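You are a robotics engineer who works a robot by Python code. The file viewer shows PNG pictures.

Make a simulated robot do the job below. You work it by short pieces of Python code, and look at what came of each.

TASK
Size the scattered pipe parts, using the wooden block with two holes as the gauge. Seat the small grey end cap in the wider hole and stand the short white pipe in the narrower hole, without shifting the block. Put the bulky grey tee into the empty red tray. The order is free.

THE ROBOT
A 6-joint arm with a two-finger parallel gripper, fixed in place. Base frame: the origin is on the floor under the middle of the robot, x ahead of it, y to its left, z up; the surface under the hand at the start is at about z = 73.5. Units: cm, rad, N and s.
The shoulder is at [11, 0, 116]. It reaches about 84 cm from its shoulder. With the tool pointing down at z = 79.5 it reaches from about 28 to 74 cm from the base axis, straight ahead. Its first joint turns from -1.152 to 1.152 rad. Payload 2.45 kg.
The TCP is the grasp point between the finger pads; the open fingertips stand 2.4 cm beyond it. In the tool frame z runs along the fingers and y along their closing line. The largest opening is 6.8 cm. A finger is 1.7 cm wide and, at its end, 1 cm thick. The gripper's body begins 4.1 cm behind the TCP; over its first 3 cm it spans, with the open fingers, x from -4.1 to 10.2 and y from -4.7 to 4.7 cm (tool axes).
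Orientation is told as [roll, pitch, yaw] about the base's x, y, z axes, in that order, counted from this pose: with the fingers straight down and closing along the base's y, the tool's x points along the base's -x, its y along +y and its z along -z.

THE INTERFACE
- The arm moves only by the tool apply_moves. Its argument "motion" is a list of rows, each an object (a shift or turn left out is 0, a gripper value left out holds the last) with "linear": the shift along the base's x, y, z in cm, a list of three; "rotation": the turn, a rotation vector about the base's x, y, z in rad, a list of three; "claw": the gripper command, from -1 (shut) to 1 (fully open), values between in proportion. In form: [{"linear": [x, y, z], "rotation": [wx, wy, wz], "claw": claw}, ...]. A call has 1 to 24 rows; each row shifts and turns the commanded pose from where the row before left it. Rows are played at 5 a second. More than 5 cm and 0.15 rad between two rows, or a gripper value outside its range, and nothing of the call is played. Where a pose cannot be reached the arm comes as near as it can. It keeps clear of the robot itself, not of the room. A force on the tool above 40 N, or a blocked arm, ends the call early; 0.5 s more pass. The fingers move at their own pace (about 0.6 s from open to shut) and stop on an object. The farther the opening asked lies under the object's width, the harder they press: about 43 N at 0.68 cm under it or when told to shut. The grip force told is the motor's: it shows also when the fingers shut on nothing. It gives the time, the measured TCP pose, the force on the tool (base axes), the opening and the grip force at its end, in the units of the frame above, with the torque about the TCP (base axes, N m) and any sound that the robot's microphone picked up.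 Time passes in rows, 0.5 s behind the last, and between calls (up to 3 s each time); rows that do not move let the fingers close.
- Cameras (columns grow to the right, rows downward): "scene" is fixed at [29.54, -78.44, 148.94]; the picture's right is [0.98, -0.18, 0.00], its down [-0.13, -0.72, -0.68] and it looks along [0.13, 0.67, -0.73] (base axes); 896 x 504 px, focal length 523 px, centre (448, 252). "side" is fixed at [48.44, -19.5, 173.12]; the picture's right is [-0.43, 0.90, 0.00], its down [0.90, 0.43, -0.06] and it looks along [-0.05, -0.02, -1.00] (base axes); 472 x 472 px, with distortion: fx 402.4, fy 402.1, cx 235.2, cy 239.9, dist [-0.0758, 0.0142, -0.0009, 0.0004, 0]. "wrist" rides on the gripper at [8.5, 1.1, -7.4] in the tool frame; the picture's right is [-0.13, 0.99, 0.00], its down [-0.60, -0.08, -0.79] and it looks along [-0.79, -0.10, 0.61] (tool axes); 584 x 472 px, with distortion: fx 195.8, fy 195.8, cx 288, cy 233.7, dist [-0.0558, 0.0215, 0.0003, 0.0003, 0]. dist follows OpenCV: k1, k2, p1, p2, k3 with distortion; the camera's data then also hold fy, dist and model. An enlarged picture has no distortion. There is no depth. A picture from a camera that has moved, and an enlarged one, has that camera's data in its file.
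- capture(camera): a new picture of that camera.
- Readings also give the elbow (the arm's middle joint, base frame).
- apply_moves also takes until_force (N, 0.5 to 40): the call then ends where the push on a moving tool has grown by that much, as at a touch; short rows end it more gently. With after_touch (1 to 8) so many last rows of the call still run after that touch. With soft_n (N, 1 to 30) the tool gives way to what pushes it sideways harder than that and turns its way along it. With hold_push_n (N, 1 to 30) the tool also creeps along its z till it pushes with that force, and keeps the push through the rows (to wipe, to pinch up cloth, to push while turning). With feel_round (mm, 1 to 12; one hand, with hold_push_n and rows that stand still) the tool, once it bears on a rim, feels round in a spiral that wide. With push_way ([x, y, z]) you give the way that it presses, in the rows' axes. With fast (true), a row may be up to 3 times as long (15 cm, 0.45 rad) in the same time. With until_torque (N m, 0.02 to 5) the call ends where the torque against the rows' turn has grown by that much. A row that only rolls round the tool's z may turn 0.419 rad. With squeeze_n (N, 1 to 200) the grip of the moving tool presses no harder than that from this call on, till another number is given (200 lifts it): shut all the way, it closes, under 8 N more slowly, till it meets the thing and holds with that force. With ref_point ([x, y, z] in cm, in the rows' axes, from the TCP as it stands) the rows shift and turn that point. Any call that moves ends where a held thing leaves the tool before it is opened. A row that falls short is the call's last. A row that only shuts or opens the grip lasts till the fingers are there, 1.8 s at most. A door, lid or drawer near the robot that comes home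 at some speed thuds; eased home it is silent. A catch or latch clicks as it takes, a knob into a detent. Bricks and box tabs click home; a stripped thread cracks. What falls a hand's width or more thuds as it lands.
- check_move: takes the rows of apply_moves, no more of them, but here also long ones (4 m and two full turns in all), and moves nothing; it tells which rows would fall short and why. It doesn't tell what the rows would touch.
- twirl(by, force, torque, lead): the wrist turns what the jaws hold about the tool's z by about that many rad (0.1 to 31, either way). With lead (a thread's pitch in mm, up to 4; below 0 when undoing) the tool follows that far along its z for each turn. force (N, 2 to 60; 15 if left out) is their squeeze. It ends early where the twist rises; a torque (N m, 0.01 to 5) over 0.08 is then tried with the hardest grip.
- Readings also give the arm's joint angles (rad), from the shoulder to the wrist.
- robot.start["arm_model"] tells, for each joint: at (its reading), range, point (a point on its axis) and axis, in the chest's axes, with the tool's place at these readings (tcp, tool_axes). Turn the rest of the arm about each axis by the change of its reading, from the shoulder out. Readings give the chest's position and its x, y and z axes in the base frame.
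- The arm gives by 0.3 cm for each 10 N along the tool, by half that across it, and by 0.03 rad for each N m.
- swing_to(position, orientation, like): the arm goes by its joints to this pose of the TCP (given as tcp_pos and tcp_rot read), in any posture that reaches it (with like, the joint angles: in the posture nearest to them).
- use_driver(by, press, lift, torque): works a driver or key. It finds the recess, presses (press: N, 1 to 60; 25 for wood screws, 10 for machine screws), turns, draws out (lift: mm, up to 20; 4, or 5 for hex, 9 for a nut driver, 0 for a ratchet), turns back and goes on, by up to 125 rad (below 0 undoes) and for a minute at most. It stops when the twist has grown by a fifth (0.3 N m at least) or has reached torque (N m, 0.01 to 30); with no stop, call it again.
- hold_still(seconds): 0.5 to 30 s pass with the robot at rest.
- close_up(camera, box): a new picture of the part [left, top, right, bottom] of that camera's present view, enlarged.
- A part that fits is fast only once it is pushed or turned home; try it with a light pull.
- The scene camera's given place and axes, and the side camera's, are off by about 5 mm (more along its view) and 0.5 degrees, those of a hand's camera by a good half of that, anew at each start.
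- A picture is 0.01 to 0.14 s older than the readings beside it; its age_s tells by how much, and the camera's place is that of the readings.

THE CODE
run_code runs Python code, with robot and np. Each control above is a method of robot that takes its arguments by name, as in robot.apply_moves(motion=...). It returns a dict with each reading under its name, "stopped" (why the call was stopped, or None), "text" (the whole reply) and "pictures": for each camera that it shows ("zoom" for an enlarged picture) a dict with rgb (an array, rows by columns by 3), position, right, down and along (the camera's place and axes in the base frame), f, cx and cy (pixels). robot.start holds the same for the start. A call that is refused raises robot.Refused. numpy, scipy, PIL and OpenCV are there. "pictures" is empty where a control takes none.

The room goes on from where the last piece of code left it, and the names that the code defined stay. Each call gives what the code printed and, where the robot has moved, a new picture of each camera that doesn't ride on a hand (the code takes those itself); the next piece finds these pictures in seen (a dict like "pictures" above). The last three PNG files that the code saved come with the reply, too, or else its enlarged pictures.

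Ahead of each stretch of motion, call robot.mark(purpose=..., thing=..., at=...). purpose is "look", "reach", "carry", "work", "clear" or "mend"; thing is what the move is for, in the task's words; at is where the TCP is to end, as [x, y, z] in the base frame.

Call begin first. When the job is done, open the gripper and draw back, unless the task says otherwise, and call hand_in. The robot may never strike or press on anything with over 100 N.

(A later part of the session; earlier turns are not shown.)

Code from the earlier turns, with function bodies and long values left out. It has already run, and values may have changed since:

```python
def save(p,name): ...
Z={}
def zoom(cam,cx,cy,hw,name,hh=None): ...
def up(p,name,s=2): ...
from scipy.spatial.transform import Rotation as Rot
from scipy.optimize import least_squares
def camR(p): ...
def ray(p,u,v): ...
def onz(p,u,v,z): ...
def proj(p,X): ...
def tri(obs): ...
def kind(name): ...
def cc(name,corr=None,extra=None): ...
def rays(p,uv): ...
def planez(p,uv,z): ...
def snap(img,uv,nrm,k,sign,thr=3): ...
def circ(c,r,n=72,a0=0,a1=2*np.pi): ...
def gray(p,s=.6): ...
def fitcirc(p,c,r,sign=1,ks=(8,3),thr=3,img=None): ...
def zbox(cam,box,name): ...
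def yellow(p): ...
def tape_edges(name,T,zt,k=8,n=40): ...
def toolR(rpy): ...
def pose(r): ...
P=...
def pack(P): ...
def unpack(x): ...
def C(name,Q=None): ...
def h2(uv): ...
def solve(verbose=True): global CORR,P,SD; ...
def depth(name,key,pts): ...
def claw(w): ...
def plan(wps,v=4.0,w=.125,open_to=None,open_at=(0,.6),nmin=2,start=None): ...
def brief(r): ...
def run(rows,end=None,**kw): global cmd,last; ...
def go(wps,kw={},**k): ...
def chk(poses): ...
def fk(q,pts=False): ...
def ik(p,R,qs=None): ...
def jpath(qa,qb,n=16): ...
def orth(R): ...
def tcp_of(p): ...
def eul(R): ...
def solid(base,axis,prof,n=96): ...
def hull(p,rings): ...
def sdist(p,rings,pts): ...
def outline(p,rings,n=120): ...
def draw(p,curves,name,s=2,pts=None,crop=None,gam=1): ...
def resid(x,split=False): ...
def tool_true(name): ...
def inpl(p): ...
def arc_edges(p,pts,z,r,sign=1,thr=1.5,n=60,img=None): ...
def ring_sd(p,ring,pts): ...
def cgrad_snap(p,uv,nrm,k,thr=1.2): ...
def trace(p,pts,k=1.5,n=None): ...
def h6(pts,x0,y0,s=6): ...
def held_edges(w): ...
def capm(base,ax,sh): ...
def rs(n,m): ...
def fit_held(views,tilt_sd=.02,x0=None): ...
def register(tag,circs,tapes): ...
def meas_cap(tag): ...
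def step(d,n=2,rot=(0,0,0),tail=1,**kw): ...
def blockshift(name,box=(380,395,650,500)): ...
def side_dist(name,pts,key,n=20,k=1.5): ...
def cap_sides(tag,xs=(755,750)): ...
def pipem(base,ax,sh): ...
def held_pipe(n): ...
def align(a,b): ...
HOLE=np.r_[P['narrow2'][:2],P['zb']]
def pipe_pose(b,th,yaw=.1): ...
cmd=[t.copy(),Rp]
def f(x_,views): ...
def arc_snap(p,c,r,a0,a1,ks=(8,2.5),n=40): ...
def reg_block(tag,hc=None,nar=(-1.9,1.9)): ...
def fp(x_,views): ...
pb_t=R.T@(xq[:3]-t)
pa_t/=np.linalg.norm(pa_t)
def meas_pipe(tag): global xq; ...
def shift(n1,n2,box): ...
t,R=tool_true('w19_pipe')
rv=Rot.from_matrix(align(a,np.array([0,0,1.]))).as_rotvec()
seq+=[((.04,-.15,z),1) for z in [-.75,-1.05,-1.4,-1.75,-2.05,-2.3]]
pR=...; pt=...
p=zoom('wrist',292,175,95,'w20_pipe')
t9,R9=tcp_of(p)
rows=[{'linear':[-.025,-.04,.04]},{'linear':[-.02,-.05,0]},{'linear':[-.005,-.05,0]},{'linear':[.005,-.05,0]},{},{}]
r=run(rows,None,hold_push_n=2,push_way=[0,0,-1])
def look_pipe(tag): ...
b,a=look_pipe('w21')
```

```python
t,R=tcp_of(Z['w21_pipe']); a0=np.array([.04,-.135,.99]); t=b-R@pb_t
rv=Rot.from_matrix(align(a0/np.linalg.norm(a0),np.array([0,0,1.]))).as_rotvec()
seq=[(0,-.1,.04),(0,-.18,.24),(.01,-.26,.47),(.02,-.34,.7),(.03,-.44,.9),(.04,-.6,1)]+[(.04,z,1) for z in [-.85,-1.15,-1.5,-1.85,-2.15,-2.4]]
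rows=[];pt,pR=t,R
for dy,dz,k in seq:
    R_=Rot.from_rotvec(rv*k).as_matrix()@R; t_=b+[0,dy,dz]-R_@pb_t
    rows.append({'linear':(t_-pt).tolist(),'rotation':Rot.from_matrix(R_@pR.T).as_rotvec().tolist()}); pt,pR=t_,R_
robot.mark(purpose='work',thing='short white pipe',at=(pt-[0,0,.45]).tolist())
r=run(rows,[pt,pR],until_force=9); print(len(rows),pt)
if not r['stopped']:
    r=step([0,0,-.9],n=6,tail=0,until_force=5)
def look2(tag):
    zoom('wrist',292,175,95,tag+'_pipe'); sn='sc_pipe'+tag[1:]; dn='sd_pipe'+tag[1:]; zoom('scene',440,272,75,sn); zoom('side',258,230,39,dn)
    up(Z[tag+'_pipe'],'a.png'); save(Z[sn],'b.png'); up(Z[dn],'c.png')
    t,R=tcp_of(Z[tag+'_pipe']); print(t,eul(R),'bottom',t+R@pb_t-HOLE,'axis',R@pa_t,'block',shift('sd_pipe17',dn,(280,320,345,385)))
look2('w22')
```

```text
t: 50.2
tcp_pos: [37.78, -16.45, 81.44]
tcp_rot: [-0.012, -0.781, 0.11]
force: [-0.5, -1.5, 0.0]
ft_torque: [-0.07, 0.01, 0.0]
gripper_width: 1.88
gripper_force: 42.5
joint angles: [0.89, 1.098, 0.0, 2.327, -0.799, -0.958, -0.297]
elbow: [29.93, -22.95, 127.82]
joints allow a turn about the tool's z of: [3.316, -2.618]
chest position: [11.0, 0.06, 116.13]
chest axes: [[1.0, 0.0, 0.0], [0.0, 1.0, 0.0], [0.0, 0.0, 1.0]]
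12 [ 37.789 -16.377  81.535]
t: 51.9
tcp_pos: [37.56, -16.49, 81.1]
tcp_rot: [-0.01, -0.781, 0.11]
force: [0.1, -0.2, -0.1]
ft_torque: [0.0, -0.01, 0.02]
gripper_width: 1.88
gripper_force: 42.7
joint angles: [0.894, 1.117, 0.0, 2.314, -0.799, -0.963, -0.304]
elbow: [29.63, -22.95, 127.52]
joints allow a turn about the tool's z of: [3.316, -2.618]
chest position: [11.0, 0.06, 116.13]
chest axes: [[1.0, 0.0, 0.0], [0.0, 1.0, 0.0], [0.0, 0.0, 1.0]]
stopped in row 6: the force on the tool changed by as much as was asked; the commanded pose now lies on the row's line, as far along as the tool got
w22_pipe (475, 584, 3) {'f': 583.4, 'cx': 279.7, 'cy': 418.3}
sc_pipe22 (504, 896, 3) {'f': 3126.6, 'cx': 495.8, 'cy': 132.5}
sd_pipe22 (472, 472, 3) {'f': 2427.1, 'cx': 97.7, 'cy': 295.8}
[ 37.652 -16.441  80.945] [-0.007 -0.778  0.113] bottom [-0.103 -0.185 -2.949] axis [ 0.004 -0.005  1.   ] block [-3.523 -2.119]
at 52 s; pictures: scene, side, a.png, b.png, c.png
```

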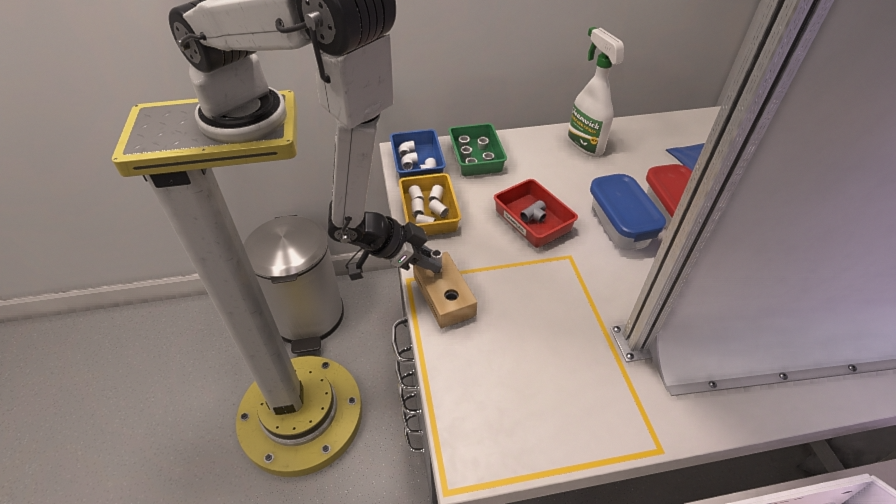

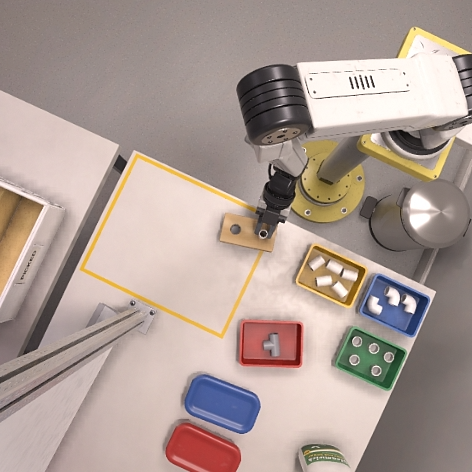

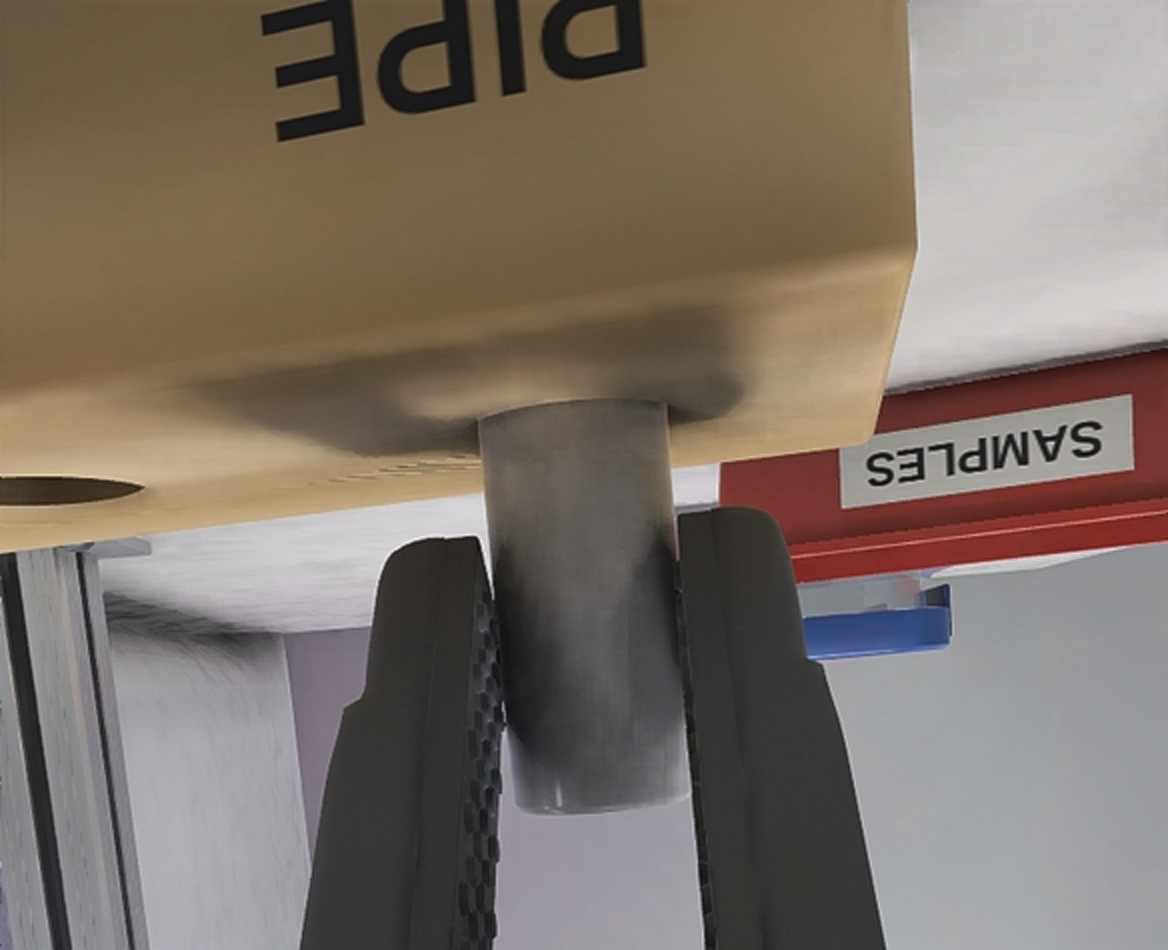

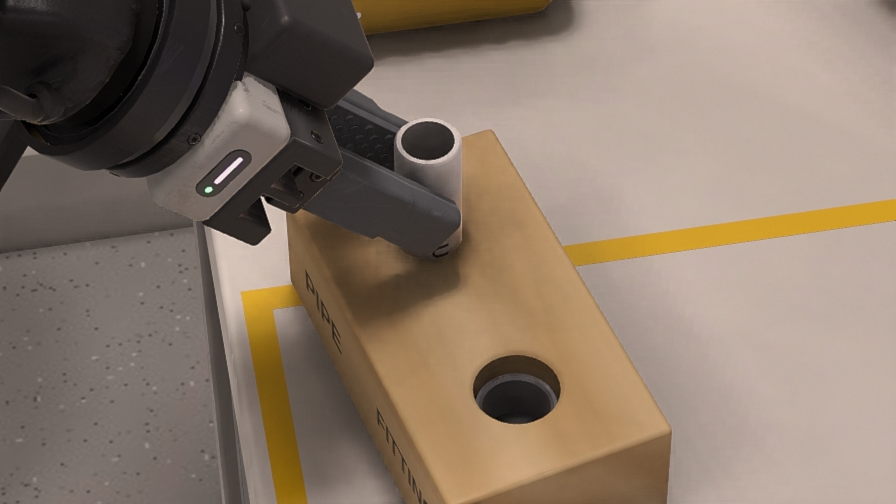

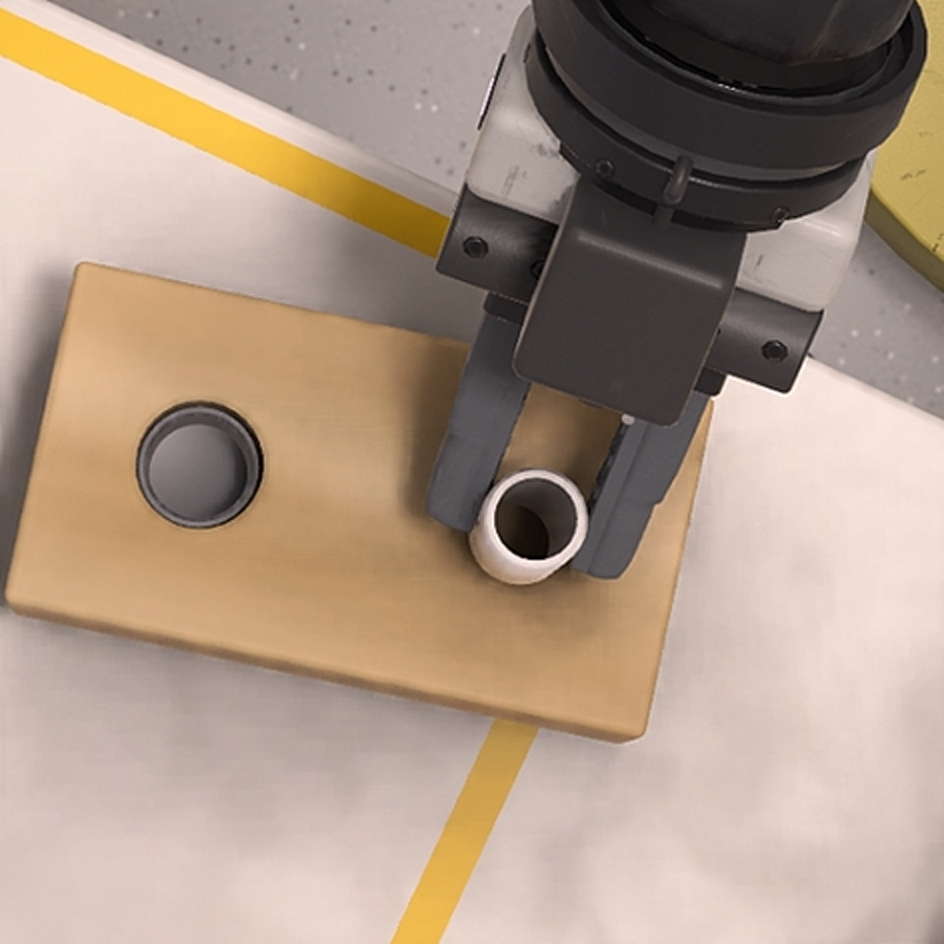

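```python
cmd=[np.array([37.62,-16.45,81.03]),cmd[1]]
endp=np.array([38.,-21.,92.])
rows,end=plan([(cmd[0]+[-.4,-.05,5],None),(endp,None)],v=3.2)
rows=[{'claw':claw(5.2)}]+rows
tx=robot.check_move(motion=rows)['text']; print(tx); assert 'every row' in tx
robot.mark(purpose='clear',thing='short white pipe',at=endp.tolist())
r=run(rows,end)
save(zoom('scene',446,289,75,'sc_end'),'a.png'); up(zoom('side',248,233,39,'sd_end'),'b.png'); save(zoom('scene',536,213,75,'sc_trayend'),'c.png')
```

```text
every row is in reach
t: 53.9
tcp_pos: [37.91, -21.09, 92.16]
tcp_rot: [-0.01, -0.781, 0.112]
force: [-0.3, 0.7, -0.2]
ft_torque: [0.0, 0.05, 0.02]
gripper_width: 5.18
gripper_force: 0.0
joint angles: [0.993, 0.681, 0.0, 2.414, -1.136, -0.759, 0.052]
elbow: [22.97, -18.59, 138.84]
joints allow a turn about the tool's z of: [2.967, -2.967]
chest position: [11.0, 0.06, 116.13]
chest axes: [[1.0, 0.0, 0.0], [0.0, 1.0, 0.0], [0.0, 0.0, 1.0]]
sc_end (504, 896, 3) {'f': 3126.6, 'cx': 459.9, 'cy': 31.0}
sd_end (472, 472, 3) {'f': 2429.8, 'cx': 158.3, 'cy': 277.5}
sc_trayend (504, 896, 3) {'f': 3126.6, 'cx': -77.7, 'cy': 485.0}
at 54 s; pictures: scene, side, a.png, b.png, c.png
```

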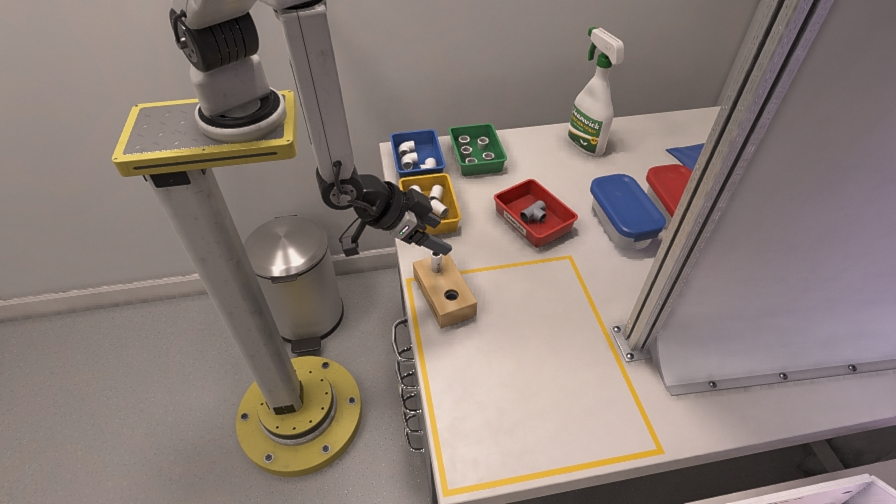

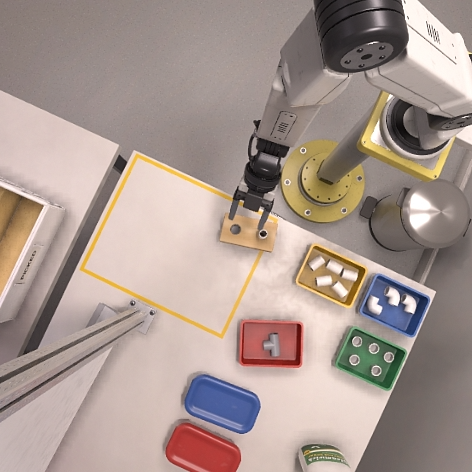

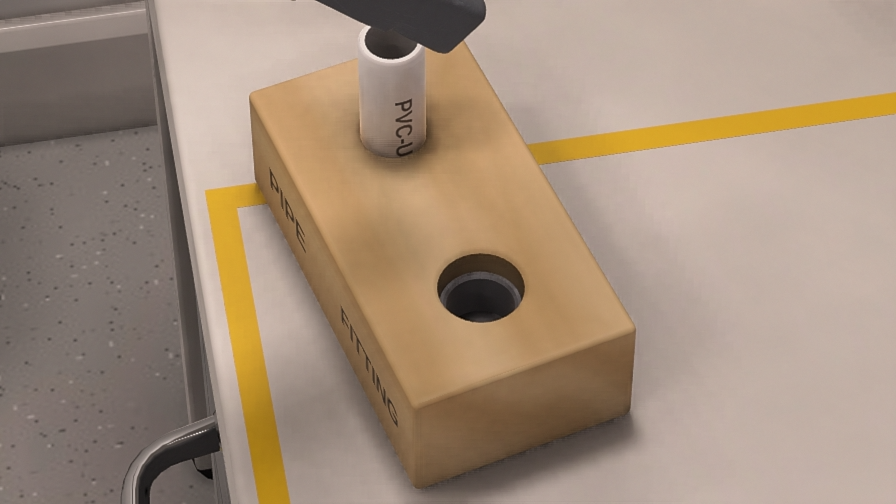

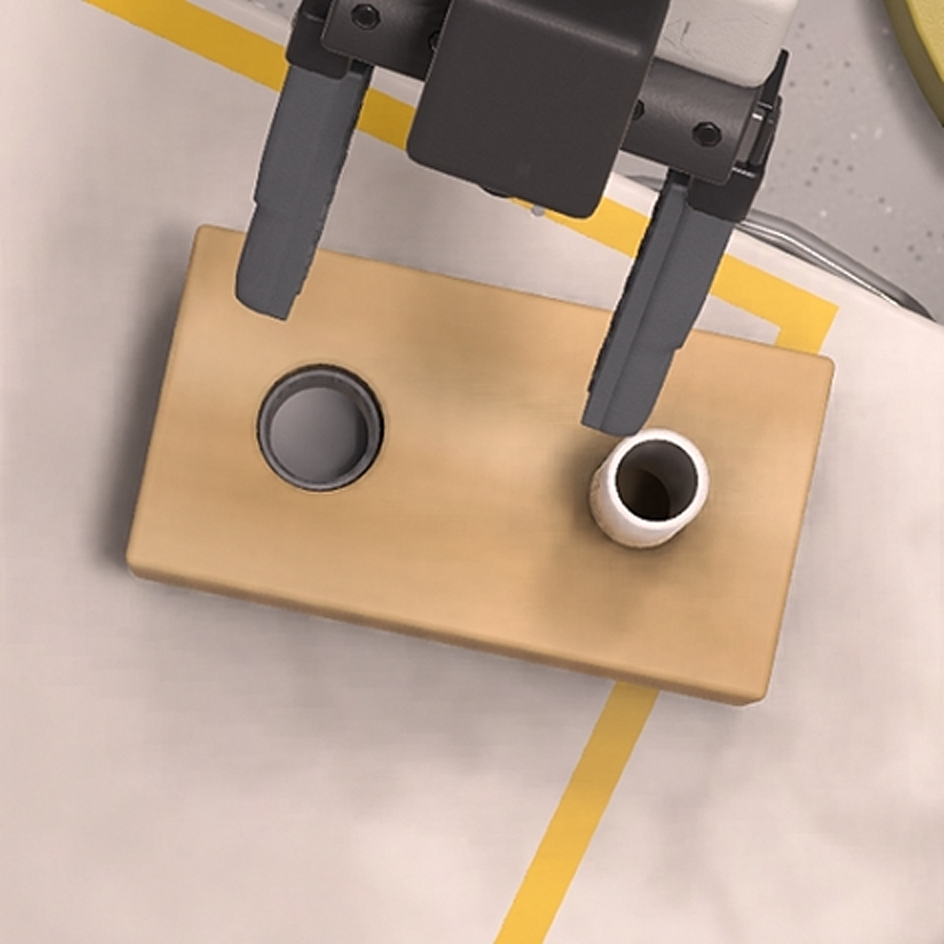

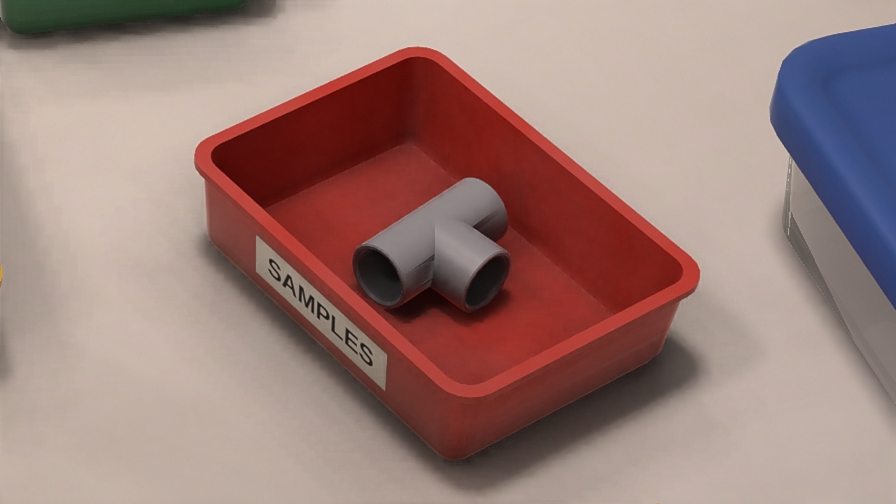

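```python
for n,n0 in [('sc_end','sc_block'),('sd_end','sd_block')]:
    c,_,_=fitcirc(C(n),np.r_[P['wide'][:2],P['zb']],1.272,ks=(4,2)); c0,_,_=fitcirc(C(n0),np.r_[P['wide'][:2],P['zb']],1.272,ks=(3,2)); print('wide hole shift',c-c0)
print('corner px',shift('sd_block','sd_end',(350,310,400,365)),shift('sd_block','sd_end',(45,250,100,305)))
top=tri([(C('sc_end'),391,41),(C('sd_end'),*h2((657,480)))]); print('pipe top',top,'above block',top[0][2]-P['zb'][0]-.13)
```

```text
wide hole shift [-0.045  0.041  0.   ]
wide hole shift [-0.036  0.044  0.   ]
corner px [ 1.555 -1.343] [ 1.686 -0.179]
pipe top (array([ 39.385, -16.215,  81.593]), array([0.012, 0.012])) above block 3.9315318920646076
at 54 s; pictures: none, as the robot has not moved
```

Request:
hand_in()

```text
Handed in.
```

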